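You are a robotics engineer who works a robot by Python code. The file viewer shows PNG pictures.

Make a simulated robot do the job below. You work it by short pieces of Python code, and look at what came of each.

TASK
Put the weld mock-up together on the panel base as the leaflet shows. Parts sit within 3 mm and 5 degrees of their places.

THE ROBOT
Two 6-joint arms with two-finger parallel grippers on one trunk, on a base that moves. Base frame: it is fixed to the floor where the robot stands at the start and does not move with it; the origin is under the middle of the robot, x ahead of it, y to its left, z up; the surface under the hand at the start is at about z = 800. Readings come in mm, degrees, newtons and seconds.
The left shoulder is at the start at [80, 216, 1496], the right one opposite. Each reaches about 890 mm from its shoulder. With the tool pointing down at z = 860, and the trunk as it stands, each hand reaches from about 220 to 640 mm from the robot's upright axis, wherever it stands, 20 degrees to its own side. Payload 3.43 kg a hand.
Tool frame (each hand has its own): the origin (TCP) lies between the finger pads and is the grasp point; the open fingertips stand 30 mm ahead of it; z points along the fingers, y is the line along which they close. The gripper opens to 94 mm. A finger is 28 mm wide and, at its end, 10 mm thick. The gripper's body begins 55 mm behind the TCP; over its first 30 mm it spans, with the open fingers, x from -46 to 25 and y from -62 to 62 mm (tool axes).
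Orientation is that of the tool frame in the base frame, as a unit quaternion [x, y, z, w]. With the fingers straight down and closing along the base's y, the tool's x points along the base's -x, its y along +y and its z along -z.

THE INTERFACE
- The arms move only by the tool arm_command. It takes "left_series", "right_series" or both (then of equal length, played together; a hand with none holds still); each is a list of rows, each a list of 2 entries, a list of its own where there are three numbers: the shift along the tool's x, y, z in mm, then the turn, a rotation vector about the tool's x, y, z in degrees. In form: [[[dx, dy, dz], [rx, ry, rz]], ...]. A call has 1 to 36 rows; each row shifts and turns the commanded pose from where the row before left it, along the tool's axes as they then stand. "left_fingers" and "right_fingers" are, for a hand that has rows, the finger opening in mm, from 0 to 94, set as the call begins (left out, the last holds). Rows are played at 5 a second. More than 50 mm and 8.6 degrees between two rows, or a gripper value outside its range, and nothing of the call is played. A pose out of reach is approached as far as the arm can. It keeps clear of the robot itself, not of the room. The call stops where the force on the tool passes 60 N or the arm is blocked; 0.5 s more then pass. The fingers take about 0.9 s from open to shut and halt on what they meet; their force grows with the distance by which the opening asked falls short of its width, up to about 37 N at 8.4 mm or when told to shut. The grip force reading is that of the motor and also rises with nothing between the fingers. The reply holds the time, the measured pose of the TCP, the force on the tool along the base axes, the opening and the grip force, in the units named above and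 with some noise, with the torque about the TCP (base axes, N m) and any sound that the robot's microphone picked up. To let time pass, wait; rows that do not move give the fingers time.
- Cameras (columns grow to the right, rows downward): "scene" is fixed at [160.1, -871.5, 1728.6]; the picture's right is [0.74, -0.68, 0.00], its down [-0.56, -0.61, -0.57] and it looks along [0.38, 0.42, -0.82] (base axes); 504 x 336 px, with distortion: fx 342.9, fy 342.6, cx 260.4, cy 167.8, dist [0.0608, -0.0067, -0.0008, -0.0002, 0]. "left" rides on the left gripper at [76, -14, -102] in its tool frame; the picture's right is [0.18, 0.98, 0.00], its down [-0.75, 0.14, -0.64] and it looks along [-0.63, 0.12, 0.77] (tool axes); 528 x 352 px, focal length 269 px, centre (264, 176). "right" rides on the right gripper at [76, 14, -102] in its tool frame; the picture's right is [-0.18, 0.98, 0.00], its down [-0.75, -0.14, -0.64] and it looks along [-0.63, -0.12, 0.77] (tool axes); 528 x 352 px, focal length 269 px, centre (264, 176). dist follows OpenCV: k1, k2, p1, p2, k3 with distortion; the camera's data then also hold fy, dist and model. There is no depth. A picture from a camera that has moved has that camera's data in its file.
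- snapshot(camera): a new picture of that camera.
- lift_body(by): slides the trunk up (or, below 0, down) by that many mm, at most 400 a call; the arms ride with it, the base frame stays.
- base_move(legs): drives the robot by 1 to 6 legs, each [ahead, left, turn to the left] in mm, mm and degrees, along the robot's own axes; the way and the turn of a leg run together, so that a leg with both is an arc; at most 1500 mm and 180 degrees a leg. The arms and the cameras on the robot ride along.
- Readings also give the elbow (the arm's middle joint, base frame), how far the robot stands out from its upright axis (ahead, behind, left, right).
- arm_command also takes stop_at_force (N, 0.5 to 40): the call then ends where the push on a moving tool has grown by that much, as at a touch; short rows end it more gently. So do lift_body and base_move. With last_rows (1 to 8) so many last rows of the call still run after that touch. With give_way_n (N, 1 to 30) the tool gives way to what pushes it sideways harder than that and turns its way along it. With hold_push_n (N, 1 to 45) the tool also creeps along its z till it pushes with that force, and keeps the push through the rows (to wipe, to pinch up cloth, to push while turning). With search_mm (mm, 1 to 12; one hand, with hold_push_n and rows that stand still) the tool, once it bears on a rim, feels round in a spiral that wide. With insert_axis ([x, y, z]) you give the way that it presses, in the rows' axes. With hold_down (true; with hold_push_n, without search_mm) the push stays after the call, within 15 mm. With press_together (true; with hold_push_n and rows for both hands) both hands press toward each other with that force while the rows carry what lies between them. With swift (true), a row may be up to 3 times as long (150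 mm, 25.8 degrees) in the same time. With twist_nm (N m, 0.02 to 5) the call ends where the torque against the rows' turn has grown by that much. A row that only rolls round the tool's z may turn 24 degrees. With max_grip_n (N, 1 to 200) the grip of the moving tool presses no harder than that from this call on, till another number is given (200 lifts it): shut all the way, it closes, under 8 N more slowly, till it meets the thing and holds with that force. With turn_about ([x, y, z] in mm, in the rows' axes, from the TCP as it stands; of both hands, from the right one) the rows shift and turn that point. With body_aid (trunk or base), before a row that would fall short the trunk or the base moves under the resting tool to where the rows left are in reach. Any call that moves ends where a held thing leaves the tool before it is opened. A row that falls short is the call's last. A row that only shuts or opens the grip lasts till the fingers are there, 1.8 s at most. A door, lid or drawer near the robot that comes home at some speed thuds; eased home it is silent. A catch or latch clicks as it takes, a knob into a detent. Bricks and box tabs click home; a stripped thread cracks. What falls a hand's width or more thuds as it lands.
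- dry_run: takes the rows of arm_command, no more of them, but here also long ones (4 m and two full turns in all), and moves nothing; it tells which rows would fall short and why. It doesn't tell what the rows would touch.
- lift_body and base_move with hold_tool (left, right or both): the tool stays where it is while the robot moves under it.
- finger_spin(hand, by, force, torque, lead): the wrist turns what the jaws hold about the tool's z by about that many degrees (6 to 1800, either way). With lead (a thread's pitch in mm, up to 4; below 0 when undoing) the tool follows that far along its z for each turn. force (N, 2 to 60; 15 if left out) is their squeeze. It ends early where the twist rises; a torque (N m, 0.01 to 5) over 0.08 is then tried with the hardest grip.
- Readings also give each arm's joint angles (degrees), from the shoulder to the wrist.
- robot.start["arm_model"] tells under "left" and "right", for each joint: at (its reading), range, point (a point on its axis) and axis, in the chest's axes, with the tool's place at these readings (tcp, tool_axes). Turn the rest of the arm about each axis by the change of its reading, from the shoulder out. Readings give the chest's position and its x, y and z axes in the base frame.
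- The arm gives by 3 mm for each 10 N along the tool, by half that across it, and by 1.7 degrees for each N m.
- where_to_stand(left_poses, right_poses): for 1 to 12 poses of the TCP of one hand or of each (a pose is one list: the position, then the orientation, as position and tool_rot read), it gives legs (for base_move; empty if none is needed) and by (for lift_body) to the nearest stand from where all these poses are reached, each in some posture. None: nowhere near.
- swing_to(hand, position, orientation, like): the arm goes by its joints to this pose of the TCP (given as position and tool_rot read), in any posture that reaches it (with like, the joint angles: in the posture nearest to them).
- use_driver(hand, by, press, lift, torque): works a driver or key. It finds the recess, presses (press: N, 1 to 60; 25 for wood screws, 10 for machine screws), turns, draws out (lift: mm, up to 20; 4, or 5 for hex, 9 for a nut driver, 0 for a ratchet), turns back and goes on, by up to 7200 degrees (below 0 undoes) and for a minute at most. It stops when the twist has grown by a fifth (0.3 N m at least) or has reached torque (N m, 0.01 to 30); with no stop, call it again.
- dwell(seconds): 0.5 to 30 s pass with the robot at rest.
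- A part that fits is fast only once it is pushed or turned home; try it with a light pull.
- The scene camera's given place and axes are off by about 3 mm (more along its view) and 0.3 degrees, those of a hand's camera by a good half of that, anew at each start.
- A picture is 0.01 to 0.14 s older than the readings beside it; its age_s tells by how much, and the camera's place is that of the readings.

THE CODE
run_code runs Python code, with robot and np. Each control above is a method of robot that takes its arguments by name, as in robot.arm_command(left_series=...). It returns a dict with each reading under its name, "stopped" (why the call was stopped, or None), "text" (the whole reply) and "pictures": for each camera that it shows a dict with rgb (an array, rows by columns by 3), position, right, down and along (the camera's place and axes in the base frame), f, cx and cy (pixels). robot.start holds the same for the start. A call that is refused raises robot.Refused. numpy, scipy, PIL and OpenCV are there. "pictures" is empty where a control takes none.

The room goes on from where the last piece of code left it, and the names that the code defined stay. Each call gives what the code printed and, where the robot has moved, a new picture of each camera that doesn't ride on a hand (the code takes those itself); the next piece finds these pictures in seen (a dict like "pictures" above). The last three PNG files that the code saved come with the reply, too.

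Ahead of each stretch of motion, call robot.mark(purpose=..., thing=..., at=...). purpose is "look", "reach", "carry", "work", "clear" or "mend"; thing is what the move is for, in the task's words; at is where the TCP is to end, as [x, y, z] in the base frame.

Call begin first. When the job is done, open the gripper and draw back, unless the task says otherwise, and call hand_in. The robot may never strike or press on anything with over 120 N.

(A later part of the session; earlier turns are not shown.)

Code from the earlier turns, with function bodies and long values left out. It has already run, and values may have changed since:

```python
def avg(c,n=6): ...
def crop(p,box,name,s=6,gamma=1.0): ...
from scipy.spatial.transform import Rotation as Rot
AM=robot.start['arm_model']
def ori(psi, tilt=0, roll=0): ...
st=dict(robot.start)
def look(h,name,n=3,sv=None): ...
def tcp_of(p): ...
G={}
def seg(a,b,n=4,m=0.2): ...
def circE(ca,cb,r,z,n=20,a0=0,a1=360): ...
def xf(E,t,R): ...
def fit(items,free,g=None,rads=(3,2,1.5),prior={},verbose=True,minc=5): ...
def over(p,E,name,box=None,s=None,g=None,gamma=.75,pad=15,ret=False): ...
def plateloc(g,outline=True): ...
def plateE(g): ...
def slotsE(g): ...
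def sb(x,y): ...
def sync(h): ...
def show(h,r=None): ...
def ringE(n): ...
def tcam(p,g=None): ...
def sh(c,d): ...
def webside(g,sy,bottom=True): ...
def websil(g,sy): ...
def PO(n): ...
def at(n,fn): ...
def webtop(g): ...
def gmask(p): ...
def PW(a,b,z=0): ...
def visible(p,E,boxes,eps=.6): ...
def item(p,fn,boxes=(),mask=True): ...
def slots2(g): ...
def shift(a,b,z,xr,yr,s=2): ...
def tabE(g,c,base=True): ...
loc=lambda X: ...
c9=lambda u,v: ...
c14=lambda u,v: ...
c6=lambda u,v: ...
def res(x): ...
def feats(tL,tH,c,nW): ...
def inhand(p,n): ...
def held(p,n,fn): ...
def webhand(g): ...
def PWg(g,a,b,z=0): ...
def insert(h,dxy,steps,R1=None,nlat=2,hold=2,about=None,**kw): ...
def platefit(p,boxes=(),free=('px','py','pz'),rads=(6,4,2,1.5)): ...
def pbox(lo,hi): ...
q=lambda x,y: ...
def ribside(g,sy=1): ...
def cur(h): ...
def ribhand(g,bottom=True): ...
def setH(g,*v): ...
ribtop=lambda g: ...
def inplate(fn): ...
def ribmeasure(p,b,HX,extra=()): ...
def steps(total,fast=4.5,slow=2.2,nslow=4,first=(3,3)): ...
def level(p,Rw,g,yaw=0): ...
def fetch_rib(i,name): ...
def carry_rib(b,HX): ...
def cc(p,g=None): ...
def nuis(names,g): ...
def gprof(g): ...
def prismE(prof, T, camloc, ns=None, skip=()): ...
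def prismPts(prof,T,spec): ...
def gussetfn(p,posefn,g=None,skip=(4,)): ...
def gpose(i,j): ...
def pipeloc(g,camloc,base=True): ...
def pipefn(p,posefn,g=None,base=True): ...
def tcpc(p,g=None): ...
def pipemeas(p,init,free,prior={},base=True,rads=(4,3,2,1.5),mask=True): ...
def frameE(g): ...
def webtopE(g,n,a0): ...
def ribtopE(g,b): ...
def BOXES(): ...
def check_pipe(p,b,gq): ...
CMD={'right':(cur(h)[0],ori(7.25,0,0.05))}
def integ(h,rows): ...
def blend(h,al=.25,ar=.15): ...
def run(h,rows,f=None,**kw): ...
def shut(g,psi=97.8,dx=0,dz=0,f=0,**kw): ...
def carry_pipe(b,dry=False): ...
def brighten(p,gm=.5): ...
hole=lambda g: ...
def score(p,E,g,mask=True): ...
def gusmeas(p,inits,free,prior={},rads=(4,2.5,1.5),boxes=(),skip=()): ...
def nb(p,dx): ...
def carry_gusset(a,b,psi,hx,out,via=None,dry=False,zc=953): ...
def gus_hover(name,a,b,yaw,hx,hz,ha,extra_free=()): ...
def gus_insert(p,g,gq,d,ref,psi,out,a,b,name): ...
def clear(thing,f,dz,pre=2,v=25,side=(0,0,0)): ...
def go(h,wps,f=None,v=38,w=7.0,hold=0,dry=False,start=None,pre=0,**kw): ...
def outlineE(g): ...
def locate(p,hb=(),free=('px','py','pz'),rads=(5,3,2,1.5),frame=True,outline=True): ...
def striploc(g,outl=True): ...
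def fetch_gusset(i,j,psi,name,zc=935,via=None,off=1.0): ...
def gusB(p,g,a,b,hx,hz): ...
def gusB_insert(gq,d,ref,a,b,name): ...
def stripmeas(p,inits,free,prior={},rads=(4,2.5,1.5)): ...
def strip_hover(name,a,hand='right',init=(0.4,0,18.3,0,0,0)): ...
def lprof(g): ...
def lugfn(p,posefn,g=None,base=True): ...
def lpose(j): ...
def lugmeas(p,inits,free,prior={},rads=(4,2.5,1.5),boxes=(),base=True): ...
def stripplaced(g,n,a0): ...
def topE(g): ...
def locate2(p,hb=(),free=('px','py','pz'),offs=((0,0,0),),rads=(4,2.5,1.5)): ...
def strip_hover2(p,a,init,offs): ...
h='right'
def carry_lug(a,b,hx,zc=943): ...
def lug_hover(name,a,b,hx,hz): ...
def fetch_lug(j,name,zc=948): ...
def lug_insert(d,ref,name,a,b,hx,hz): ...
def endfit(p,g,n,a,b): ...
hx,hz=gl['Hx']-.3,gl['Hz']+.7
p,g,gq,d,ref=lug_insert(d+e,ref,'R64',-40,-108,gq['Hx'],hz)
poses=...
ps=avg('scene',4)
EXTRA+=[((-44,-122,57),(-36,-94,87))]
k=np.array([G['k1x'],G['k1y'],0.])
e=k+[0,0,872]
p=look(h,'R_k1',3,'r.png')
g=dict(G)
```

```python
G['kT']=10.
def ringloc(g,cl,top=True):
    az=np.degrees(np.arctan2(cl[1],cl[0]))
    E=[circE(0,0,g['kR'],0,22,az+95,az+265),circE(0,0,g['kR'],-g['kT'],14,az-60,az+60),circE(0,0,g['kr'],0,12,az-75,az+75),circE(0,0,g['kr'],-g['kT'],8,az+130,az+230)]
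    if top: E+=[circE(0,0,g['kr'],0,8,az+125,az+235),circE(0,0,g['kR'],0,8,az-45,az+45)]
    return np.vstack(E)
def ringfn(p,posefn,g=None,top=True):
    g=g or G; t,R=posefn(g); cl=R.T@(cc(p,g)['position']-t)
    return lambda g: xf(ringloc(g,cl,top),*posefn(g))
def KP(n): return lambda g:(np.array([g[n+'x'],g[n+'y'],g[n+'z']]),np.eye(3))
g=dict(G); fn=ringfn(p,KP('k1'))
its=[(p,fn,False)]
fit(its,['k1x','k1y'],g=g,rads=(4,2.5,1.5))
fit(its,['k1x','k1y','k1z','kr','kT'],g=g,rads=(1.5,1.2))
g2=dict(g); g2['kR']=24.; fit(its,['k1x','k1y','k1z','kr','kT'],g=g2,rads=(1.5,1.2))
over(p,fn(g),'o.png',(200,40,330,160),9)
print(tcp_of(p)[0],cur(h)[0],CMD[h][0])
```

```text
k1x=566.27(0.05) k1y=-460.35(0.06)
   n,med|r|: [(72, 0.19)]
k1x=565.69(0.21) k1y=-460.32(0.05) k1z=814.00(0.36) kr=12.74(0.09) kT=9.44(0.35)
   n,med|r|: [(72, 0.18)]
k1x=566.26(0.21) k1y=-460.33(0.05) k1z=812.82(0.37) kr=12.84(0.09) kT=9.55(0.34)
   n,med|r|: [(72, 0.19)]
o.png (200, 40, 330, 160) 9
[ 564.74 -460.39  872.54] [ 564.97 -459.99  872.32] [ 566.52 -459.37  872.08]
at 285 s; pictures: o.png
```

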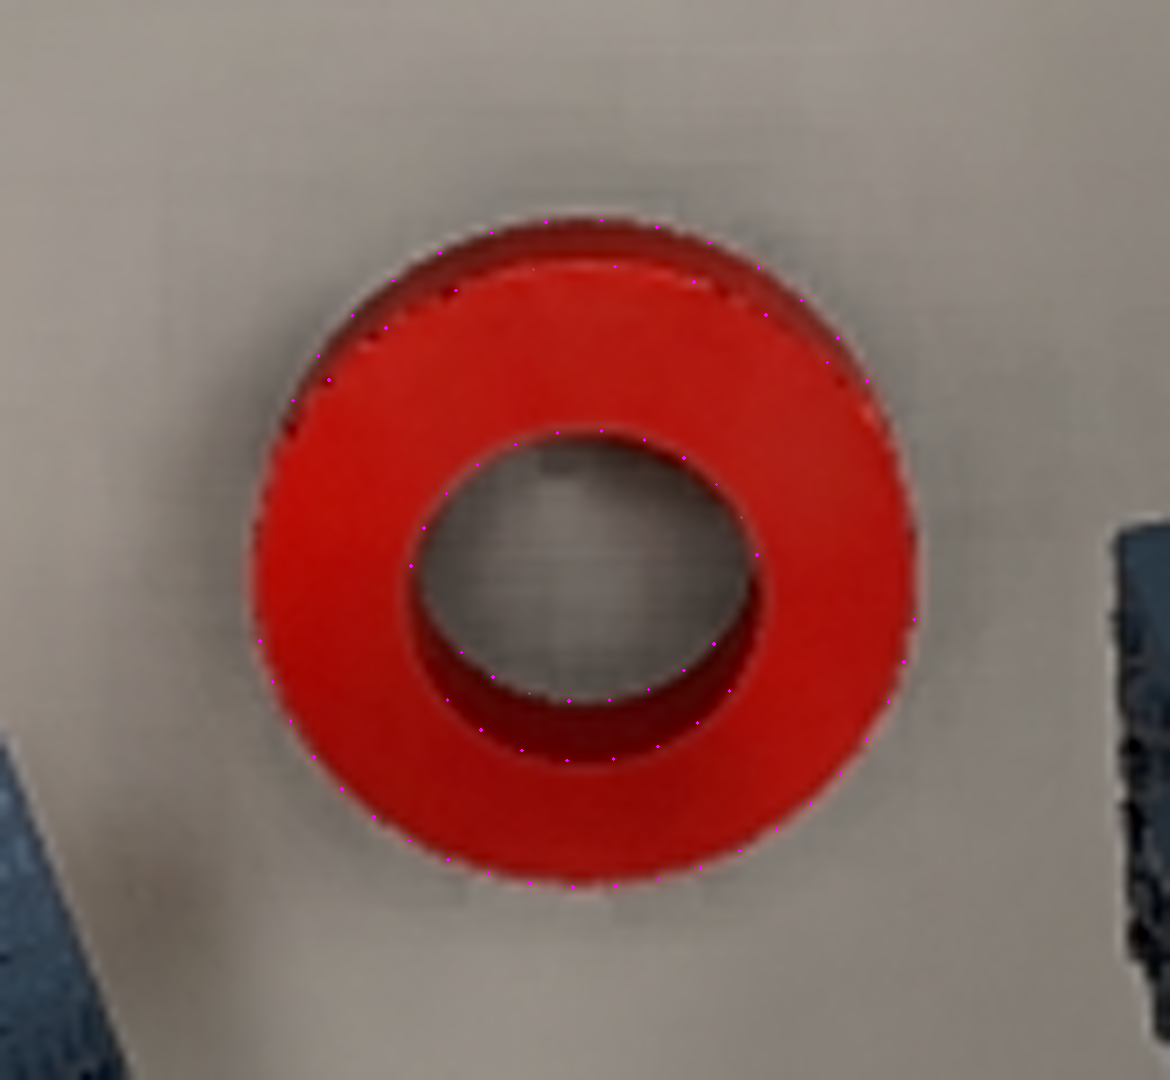

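```python
G.update(kR=23.9,kr=12.8,kT=9.6)
t,_=tcp_of(p); d=np.array([566.0,-460.33,831.8])-t
go(h,[(CMD[h][0]+d,ori(7.8),5)],hold=2,stop_at_force=6)
p=look(h,'R_k1g',3,'r.png')
def ringH(p,g0=None,free=('Hx','Hy','Hz')):
    g=setH(dict(G),*(g0 or (0,0,18.5,0,0,0))); pf=inhand(p,'H'); fn=ringfn(p,pf,g)
    its=[(p,fn,True)]; fit(its,list(free),g=g,rads=(4,2.5,1.5,1.2)); return g,fn
g,fn=ringH(p)
over(p,fn(g),'o.png',(170,50,370,210),6)
```

```text
right t=287.4 [ 566.83 -459.66  832.58] ypr [ 7.68 -0.04  0.1 ] F [-0.5, -0.1, 0.2] T [-0.01, 0.03, 0.0] open 63.6 gf 0.0 stop: None
    read [568.3, -458.4, 832.1] meanF [-0.03, -0.06, 0.01] 
    meas-cmd [-0.22  0.28  1.  ] [ 0.09  0.05 -0.12]
Hx=0.65(0.10) Hy=-0.45(0.05) Hz=17.91(0.16)
   n,med|r|: [(72, 0.19)]
o.png (170, 50, 370, 210) 6
at 287 s; pictures: scene, r.png, o.png
```

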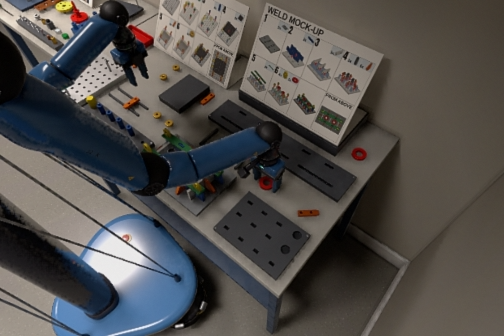

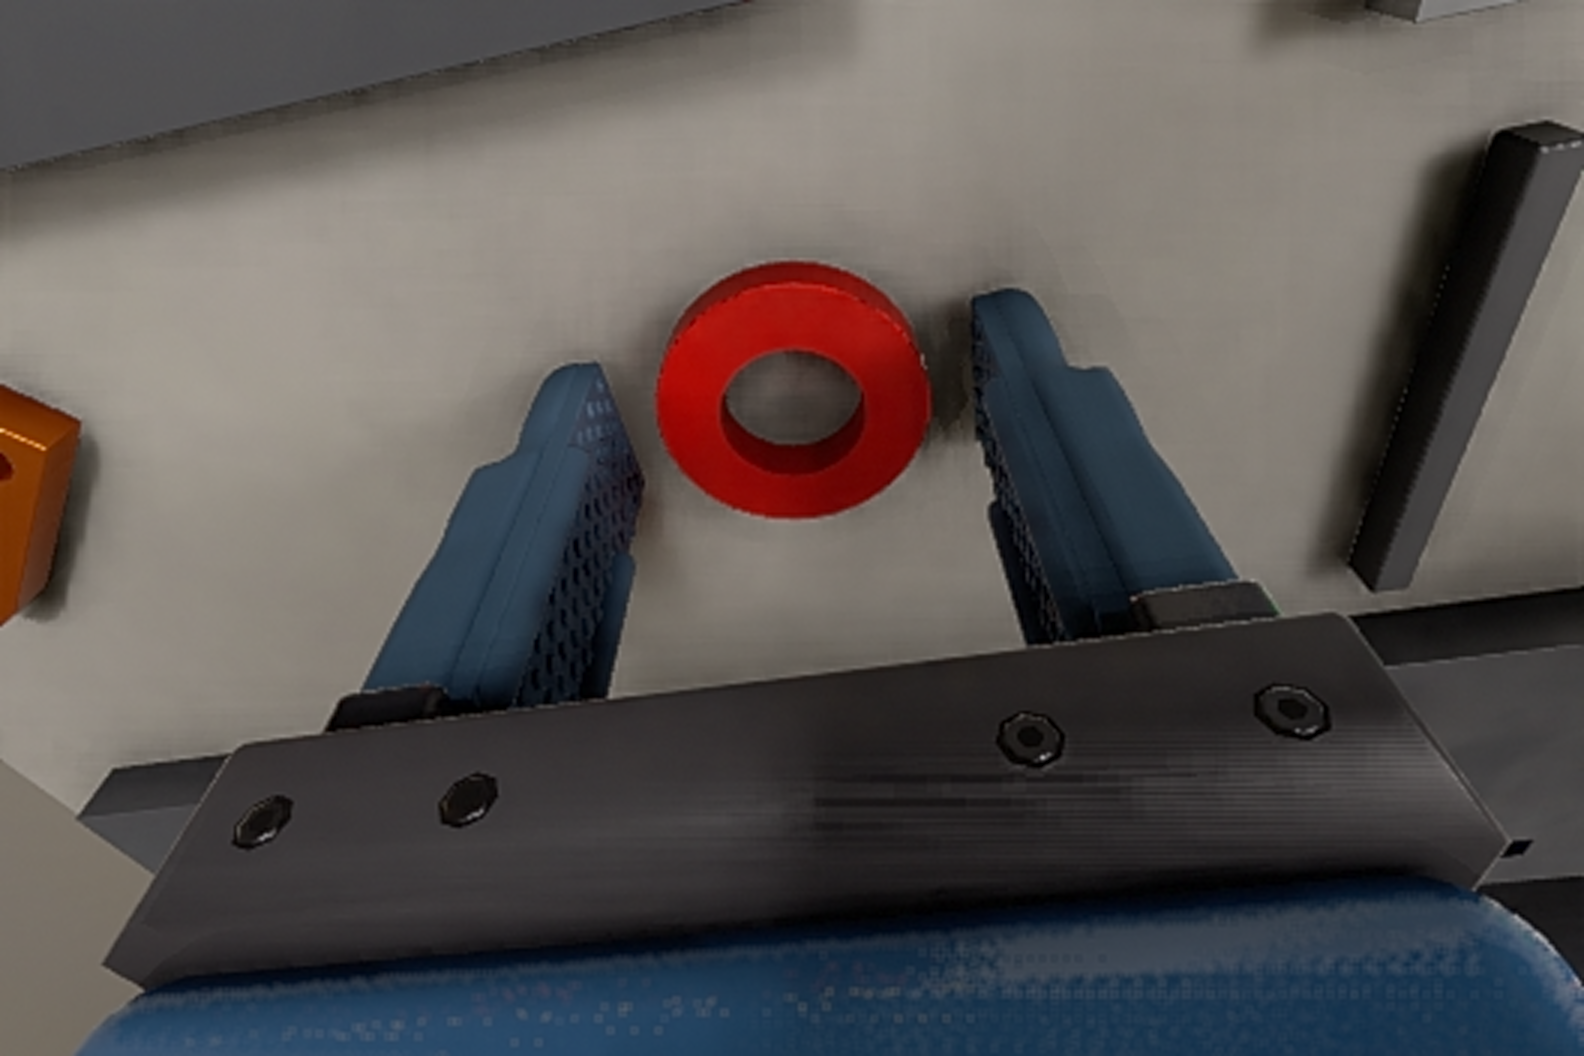

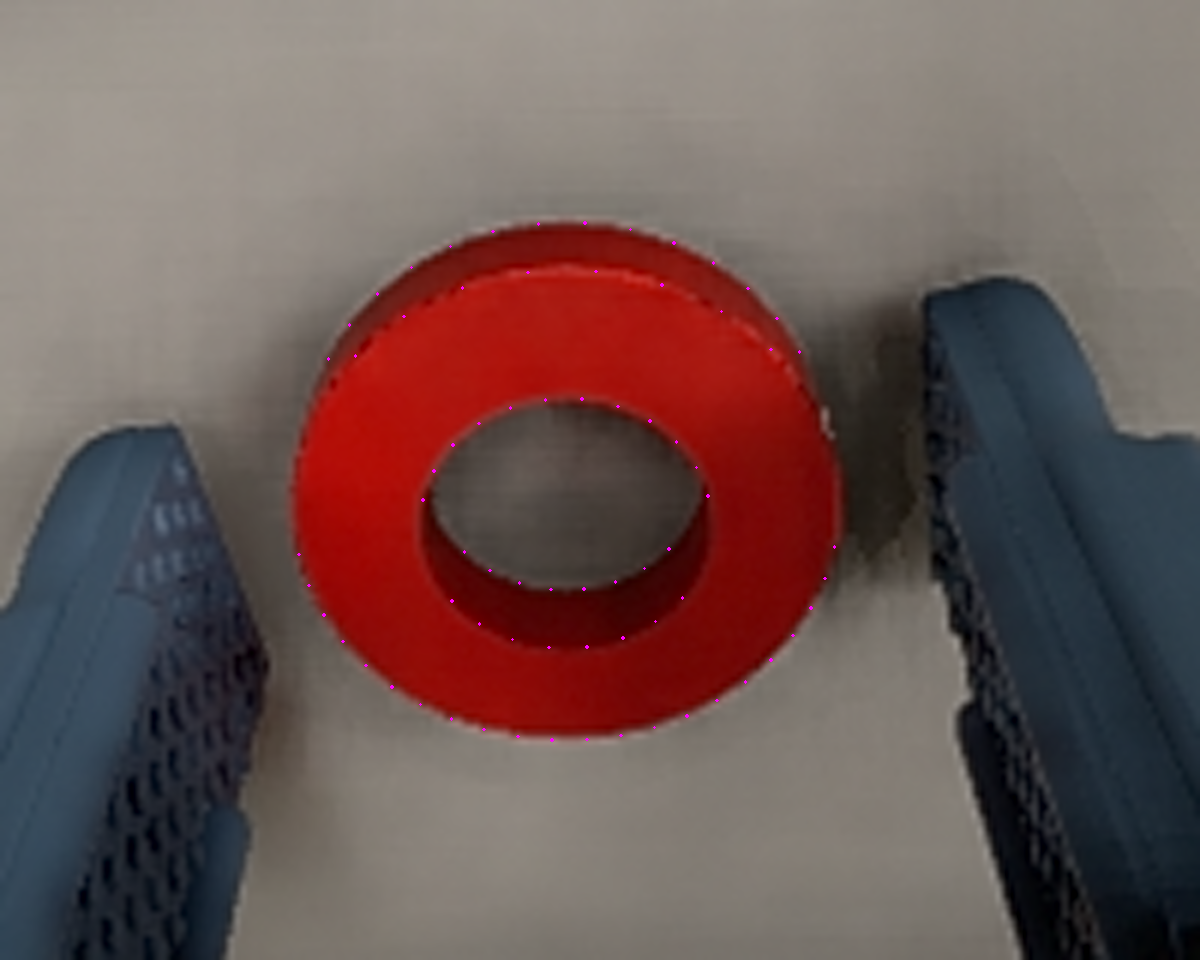

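```python
shut(g,psi=7.8,dx=0.4,dz=0)
p=look(h,'R_k1h',2); g,fn=ringH(p,(0,0,17.9,0,0,0)); print(st['right_opening'])
assert 42<st['right_opening']<50
t0=CMD[h][0]; e=PW(0,45,68+7+27.5)
robot.mark(purpose='carry',thing='first red ring onto the left pipe',at=[float(x) for x in PW(0,45,58+27.5)])
go(h,[(t0+[0,0,22],None,22),((535,-412,940),None),((500,-360,950),None),(e+[14,-20,22],None),(e,None,16)],hold=2)
p=look(h,'R_k1i',4,'r.png')
g,fn=ringH(p,(g['Hx'],g['Hy'],g['Hz'],0,0,0))
over(p,fn(g),'o.png',(170,30,370,210),6)
```

```text
right t=289.0 [ 566.25 -459.77  832.13] ypr [ 7.69 -0.09  0.03] F [-0.1, 0.3, 0.7] T [-0.03, 0.02, -0.01] open 44.9 gf 36.9 stop: None
    meas-cmd [-0.29  0.02  0.57] [ 0.02  0.09 -0.11]
Hx=-0.08(0.11) Hy=-0.46(0.05) Hz=17.66(0.18)
   n,med|r|: [(65, 0.11)]
44.9
right t=292.4 [ 396.9  -207.91  919.35] ypr [ 7.68 -0.04  0.18] F [0.5, 0.9, -0.5] T [-0.01, 0.01, 0.0] open 44.9 gf 36.8 stop: None
    meas-cmd [-0.54  0.56 -1.32] [ 0.17  0.05 -0.1 ]
Hx=0.12(0.16) Hy=-0.38(0.07) Hz=17.22(0.28)
   n,med|r|: [(62, 0.29)]
o.png (170, 30, 370, 210) 6
at 292 s; pictures: scene, r.png, o.png
```

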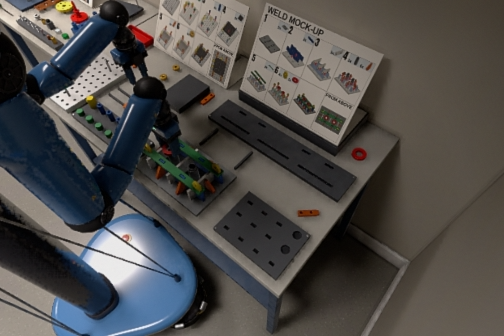

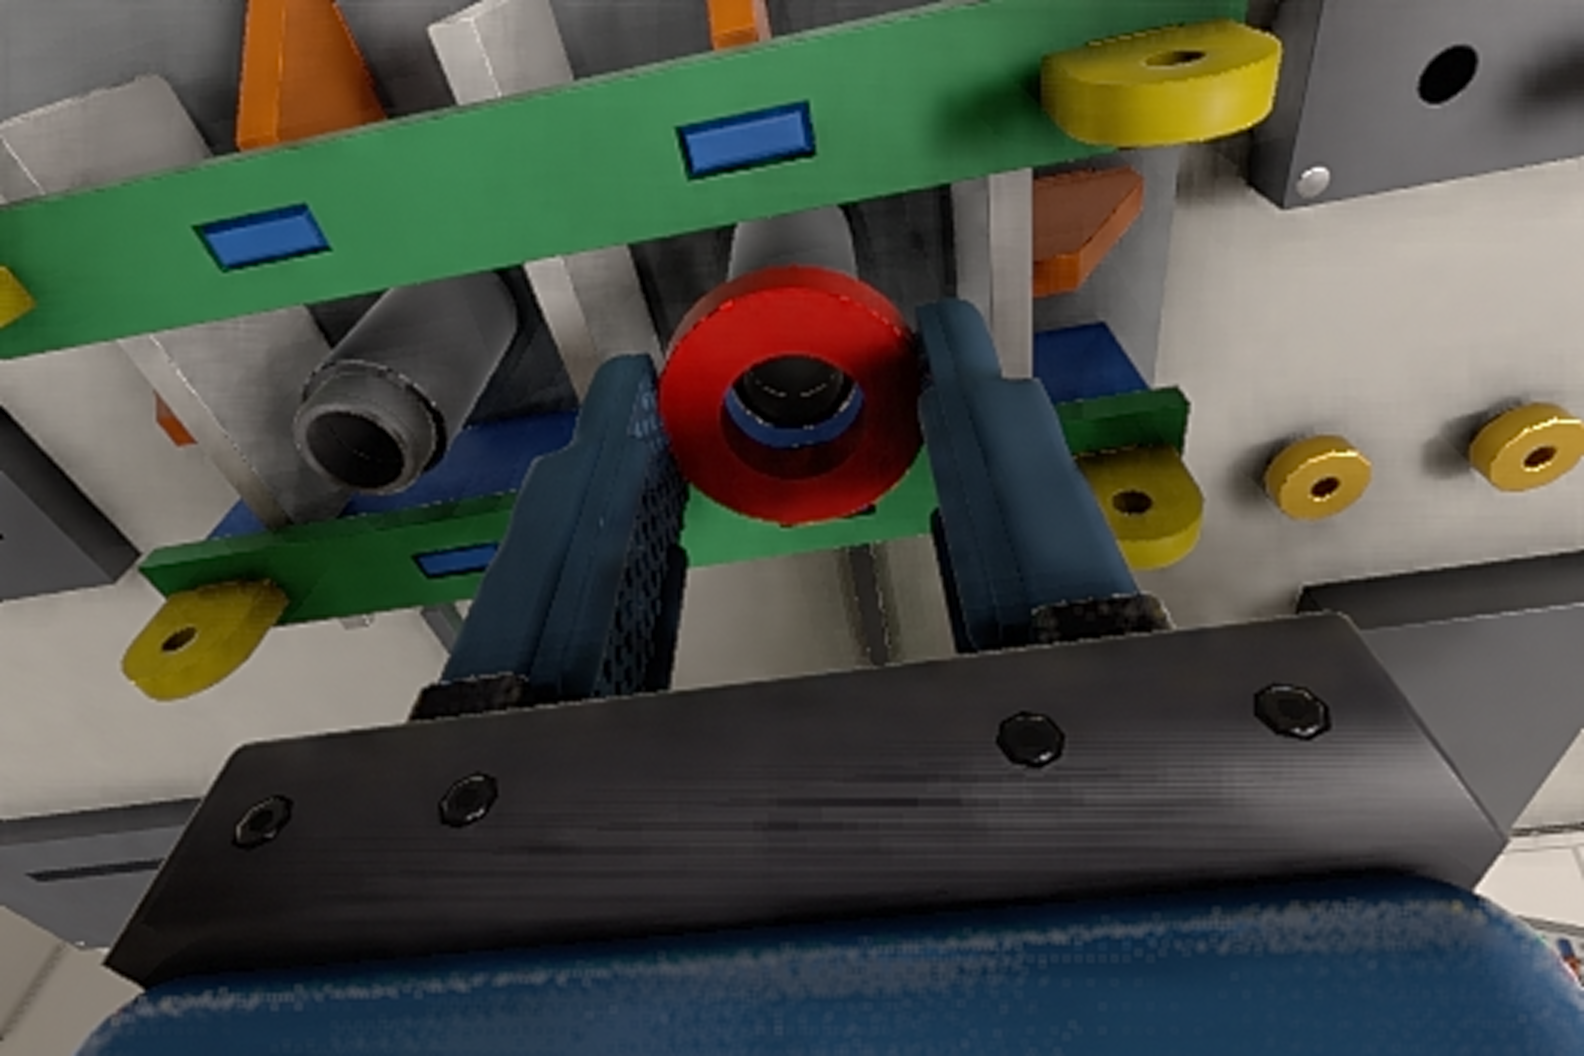

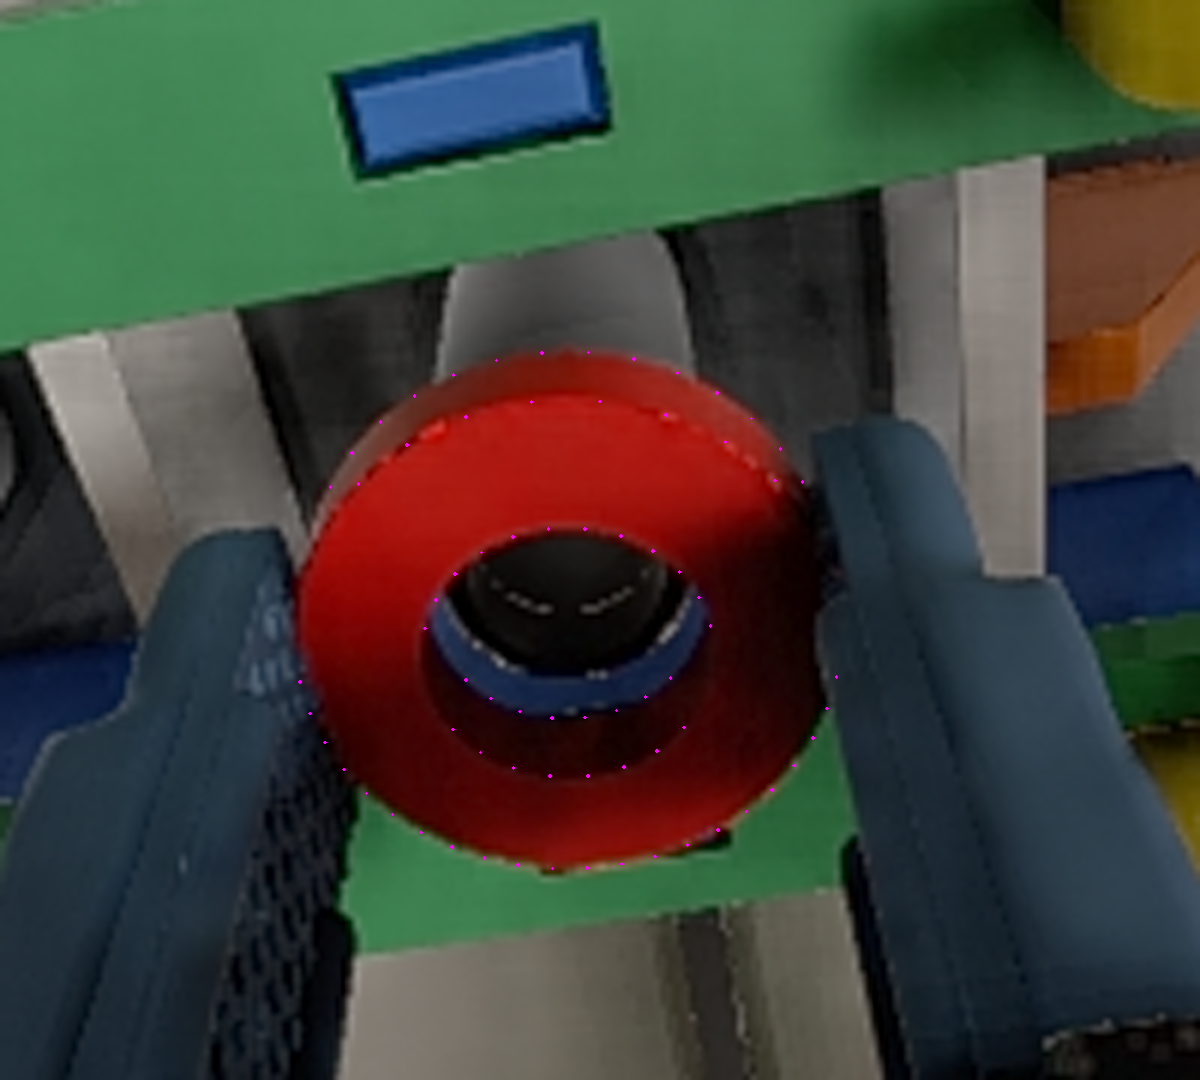

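```python
gH=dict(g); gH.update(Hx=-0.05,Hy=-0.43,Hz=17.6)
rp,rR=inhand(p,'H')(gH)
hb=[(rp,rR,(-24,-24,-10),(24,24,0))]
gp,its=locate2(p,hb=hb)
E=np.vstack([i[1](gp) for i in its]+[inplate(lambda g:np.vstack([circE(0,45,g['pr2'],g['pH'],36),circE(0,45,g['pr'],g['pH'],24),circE(0,-45,g['pr2'],g['pH'],36)]))(gp)])
over(p,E,'o.png',(60,0,440,230),4)
over(p,E,'o2.png',(225,100,305,170),14)
tg=PWg(gp,0,45,58); print('ring bottom',rp-[0,0,9.8],'target',tg,'d',tg-(rp-[0,0,9.8]))
```

```text
px=402.89(0.04) py=-253.24(0.04) pz=818.70(0.07)
   n,med|r|: [(125, 0.33), (51, 0.26), (4, 0.31)]
score 115
o.png (60, 0, 440, 230) 4
o2.png (225, 100, 305, 170) 14
ring bottom [ 396.99 -208.28  891.95] target [ 396.78 -208.66  876.7 ] d [ -0.21  -0.38 -15.25]
at 292 s; pictures: o.png, o2.png
```

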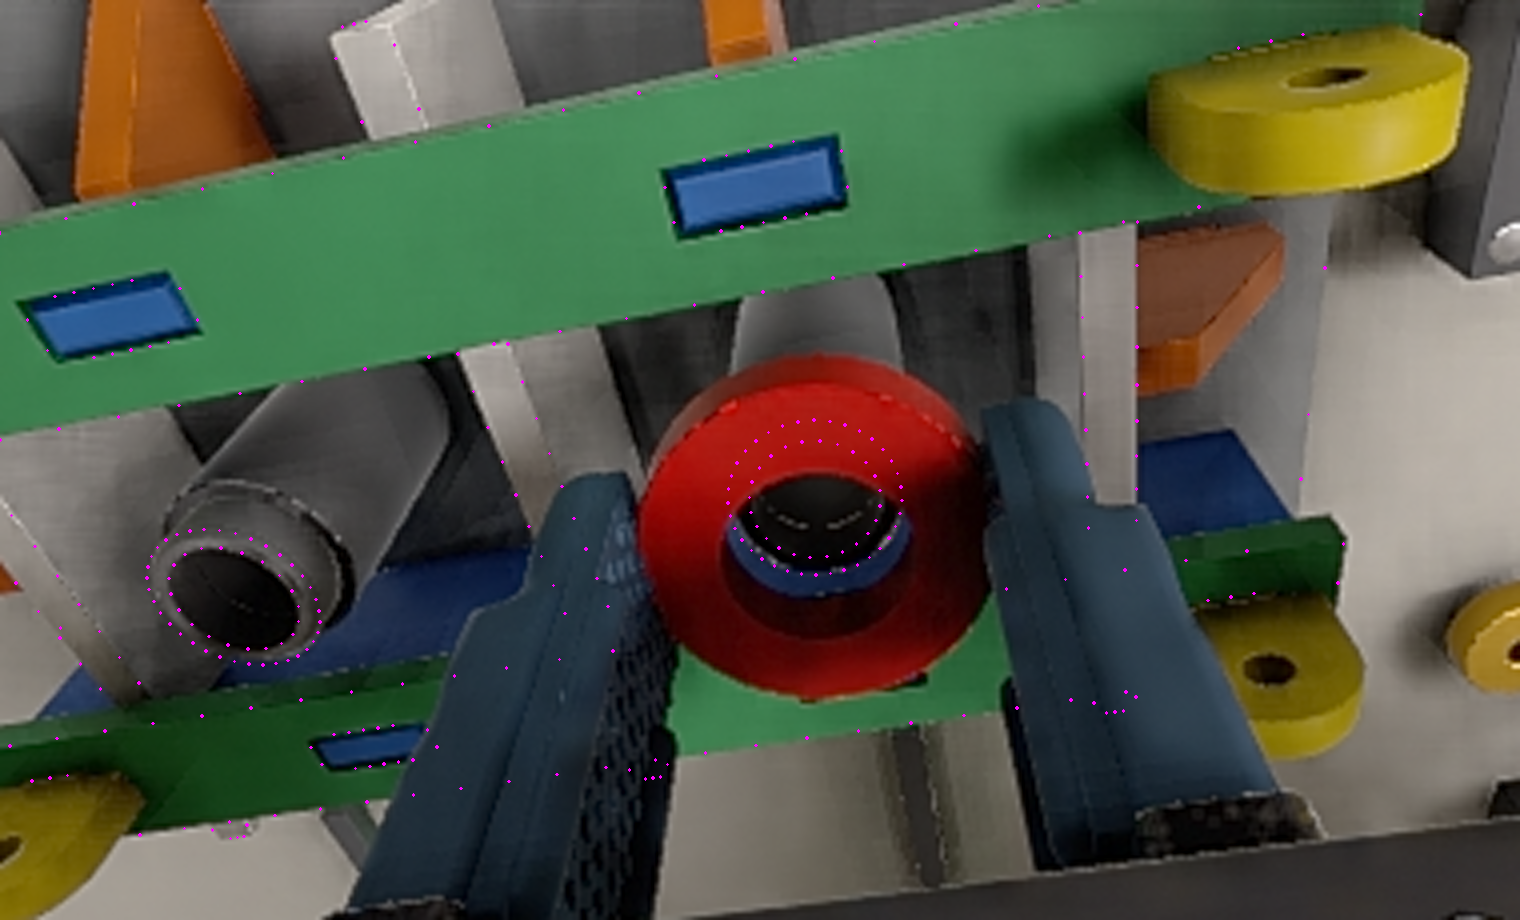

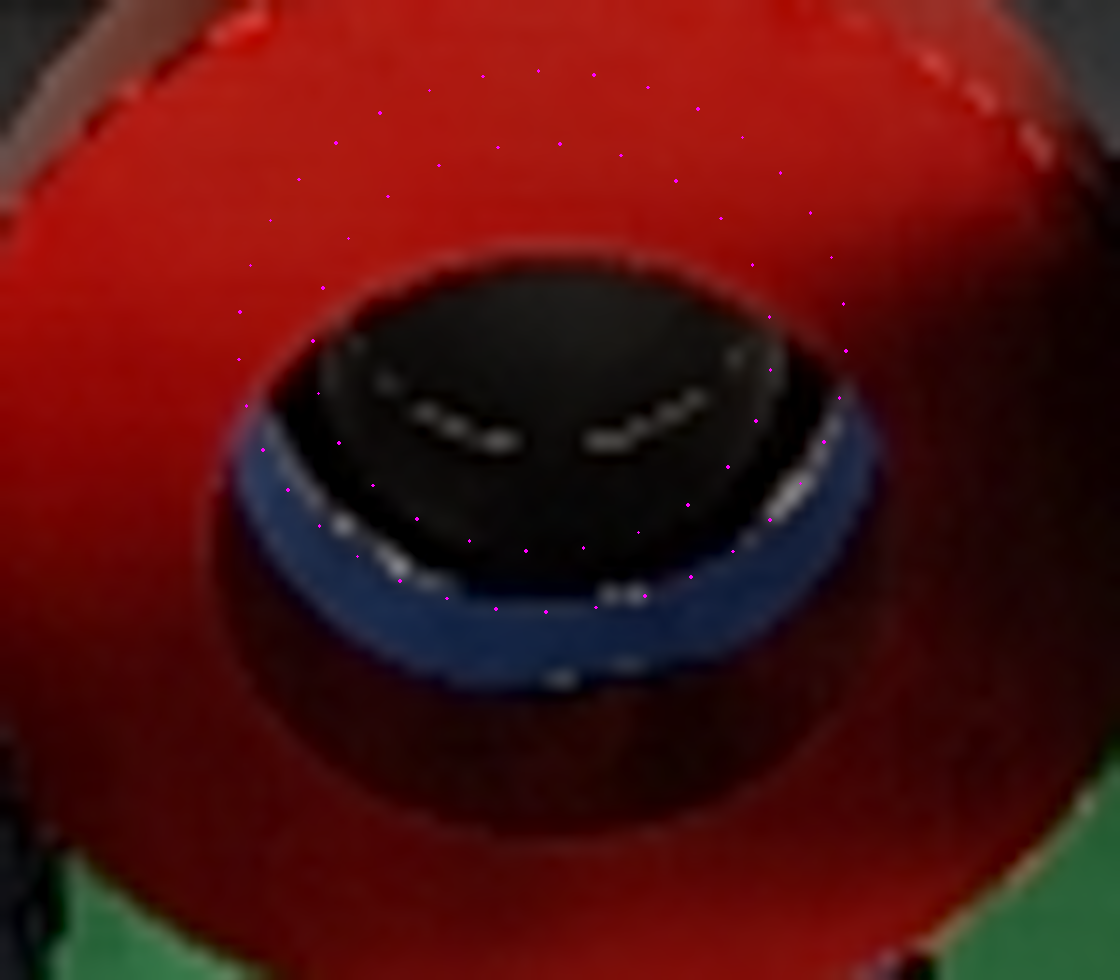

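```python
insert(h,(-0.3,0.0),steps(16.6,fast=2.2,slow=1.8,first=(2,2.2)),ori(7.8),about=rp,stop_at_force=8)
p=look(h,'R_k1s',4,'r.png')
g,fn=ringH(p,(-0.05,-0.43,17.6,0,0,0)); rp,rR=inhand(p,'H')(g)
gp,its=locate2(p,hb=[(rp,rR,(-24,-24,-10),(24,24,0))])
tg=PWg(gp,0,45,58); print('d',tg-(rp-[0,0,9.8]))
over(p,np.vstack([fn(g),inplate(lambda g:circE(0,45,g['pr'],g['pH'],24))(gp)]),'o.png',(190,70,350,200),8)
```

```text
right t=294.8 [ 395.36 -209.49  901.4 ] ypr [ 7.76 -0.02  0.13] F [-0.4, 1.0, -0.8] T [0.01, 0.0, 0.0] open 44.9 gf 37.1 stop: None
    read [396.3, -209.0, 903.9] meanF [0.12, -0.35, -0.42] 
    meas-cmd [-1.12 -0.98 -0.62] [ 0.27  0.08 -0.13]
Hx=0.40(0.14) Hy=-0.33(0.06) Hz=16.56(0.29)
   n,med|r|: [(58, 0.23)]
px=402.15(0.04) py=-254.05(0.05) pz=816.62(0.07)
   n,med|r|: [(162, 0.29), (43, 0.45), (3, 0.1)]
score 125
d [ 1.04  0.37 -0.41]
o.png (190, 70, 350, 200) 8
at 295 s; pictures: scene, r.png, o.png
```

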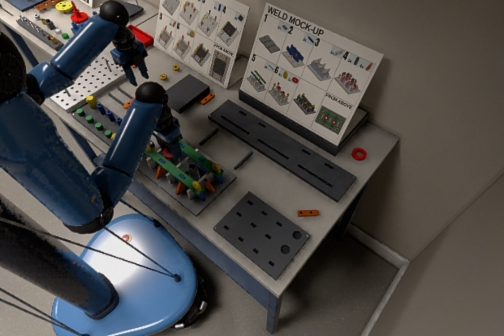

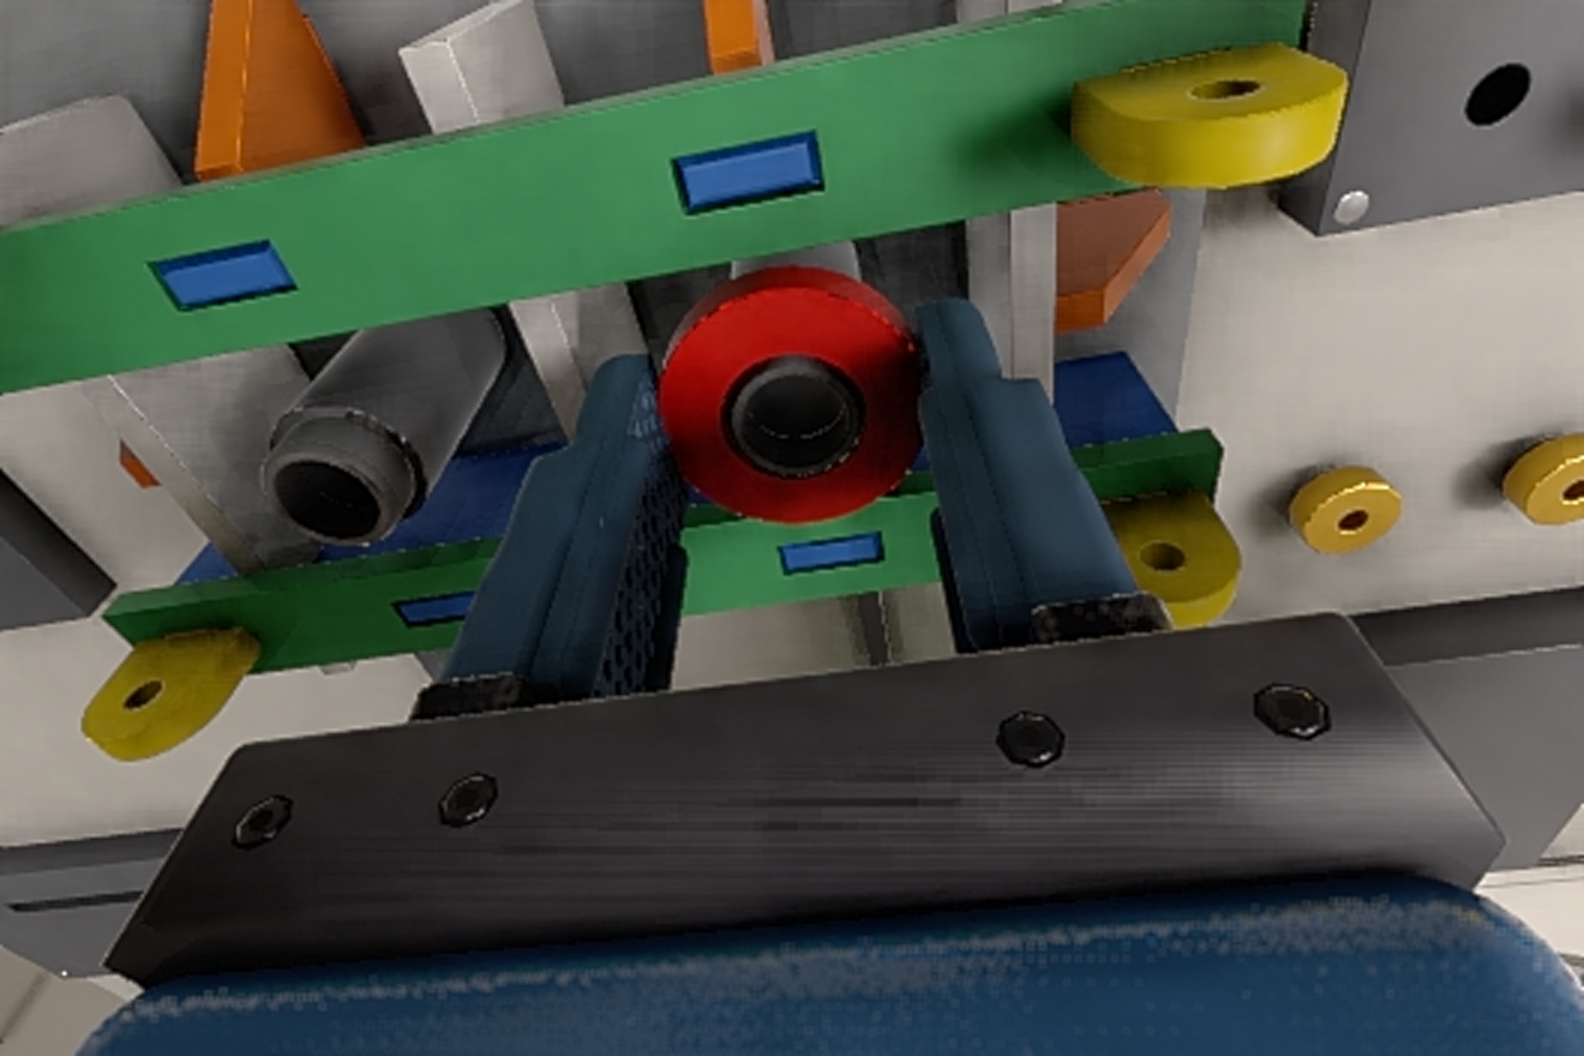

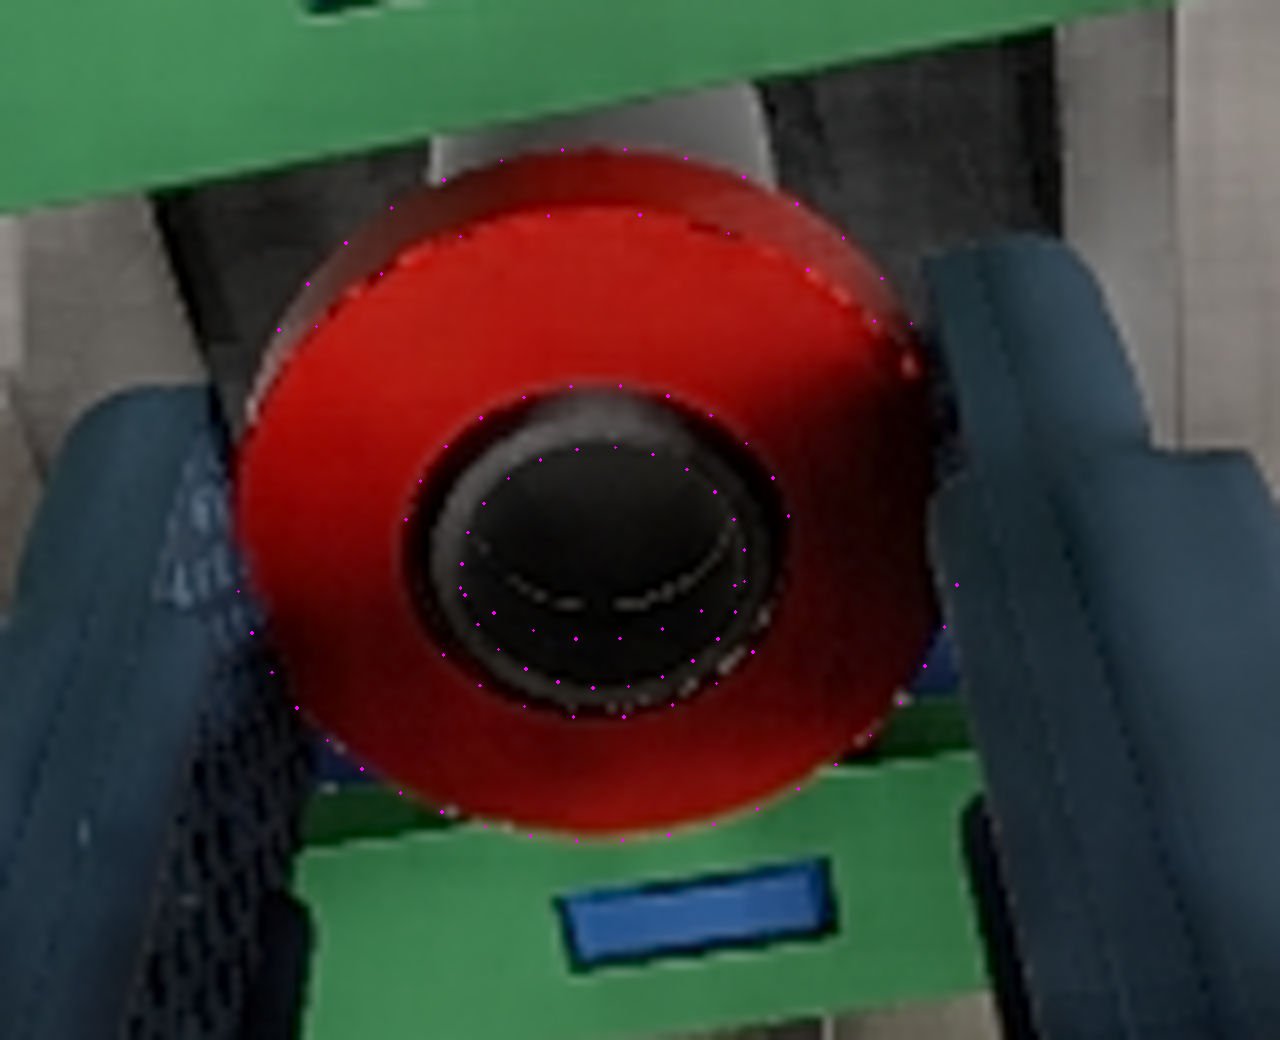

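```python
print(AM['right']['range'])
def P7(pos,R): return [float(x) for x in pos]+[float(x) for x in Rot.from_matrix(R).as_quat()]
ps=avg('scene',4)
gk=dict(G); gk.update(k2x=875,k2y=-586.5,k2z=813.2)
fn=ringfn(ps,KP('k2'),gk,top=False); fit([(ps,fn,False)],['k2x','k2y'],g=gk,rads=(2,1.5,1.2))
over(ps,fn(gk),'o.png',(320,110,410,190),12)
K2=np.array([gk['k2x'],gk['k2y'],0])
for nm,poses in [('ring',[P7(K2+[0,0,831],ori(97.8)),P7(K2+[0,0,880],ori(97.8))]),('ring+pipe',[P7(K2+[0,0,831],ori(97.8)),P7(PW(0,-45,85),ori(7.8))]),('ring+pipe97',[P7(K2+[0,0,831],ori(97.8)),P7(PW(0,-45,85),ori(97.8))])]:
    r=robot.where_to_stand(right_poses=poses); print(nm,{k:v for k,v in r.items() if k!='pictures'})
crop(ps,(0,150,290,336),'base.png',5,0.7)
```

```text
[[-107.0, 107.0], [-66.0, 124.0], [0.0, 0.0], [2.0, 147.0], [-164.0, 164.0], [-115.0, 115.0], [-172.0, 172.0]]
k2x=877.10(0.31) k2y=-587.31(0.32)
   n,med|r|: [(55, 0.12)]
o.png (320, 110, 410, 190) 12
ring {'stopped': None, 'text': 'legs: [[75.0, -150.0, 0.0], [0.0, 0.0, 30.0]]\nby: -200.0', 'legs': [[75.0, -150.0, 0.0], [0.0, 0.0, 30.0]], 'by': -200.0}
ring+pipe {'stopped': None, 'text': 'legs: None\nby: None', 'legs': None, 'by': None}
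ring+pipe97 {'stopped': None, 'text': 'legs: None\nby: None', 'legs': None, 'by': None}
at 295 s; pictures: scene, o.png, base.png
```

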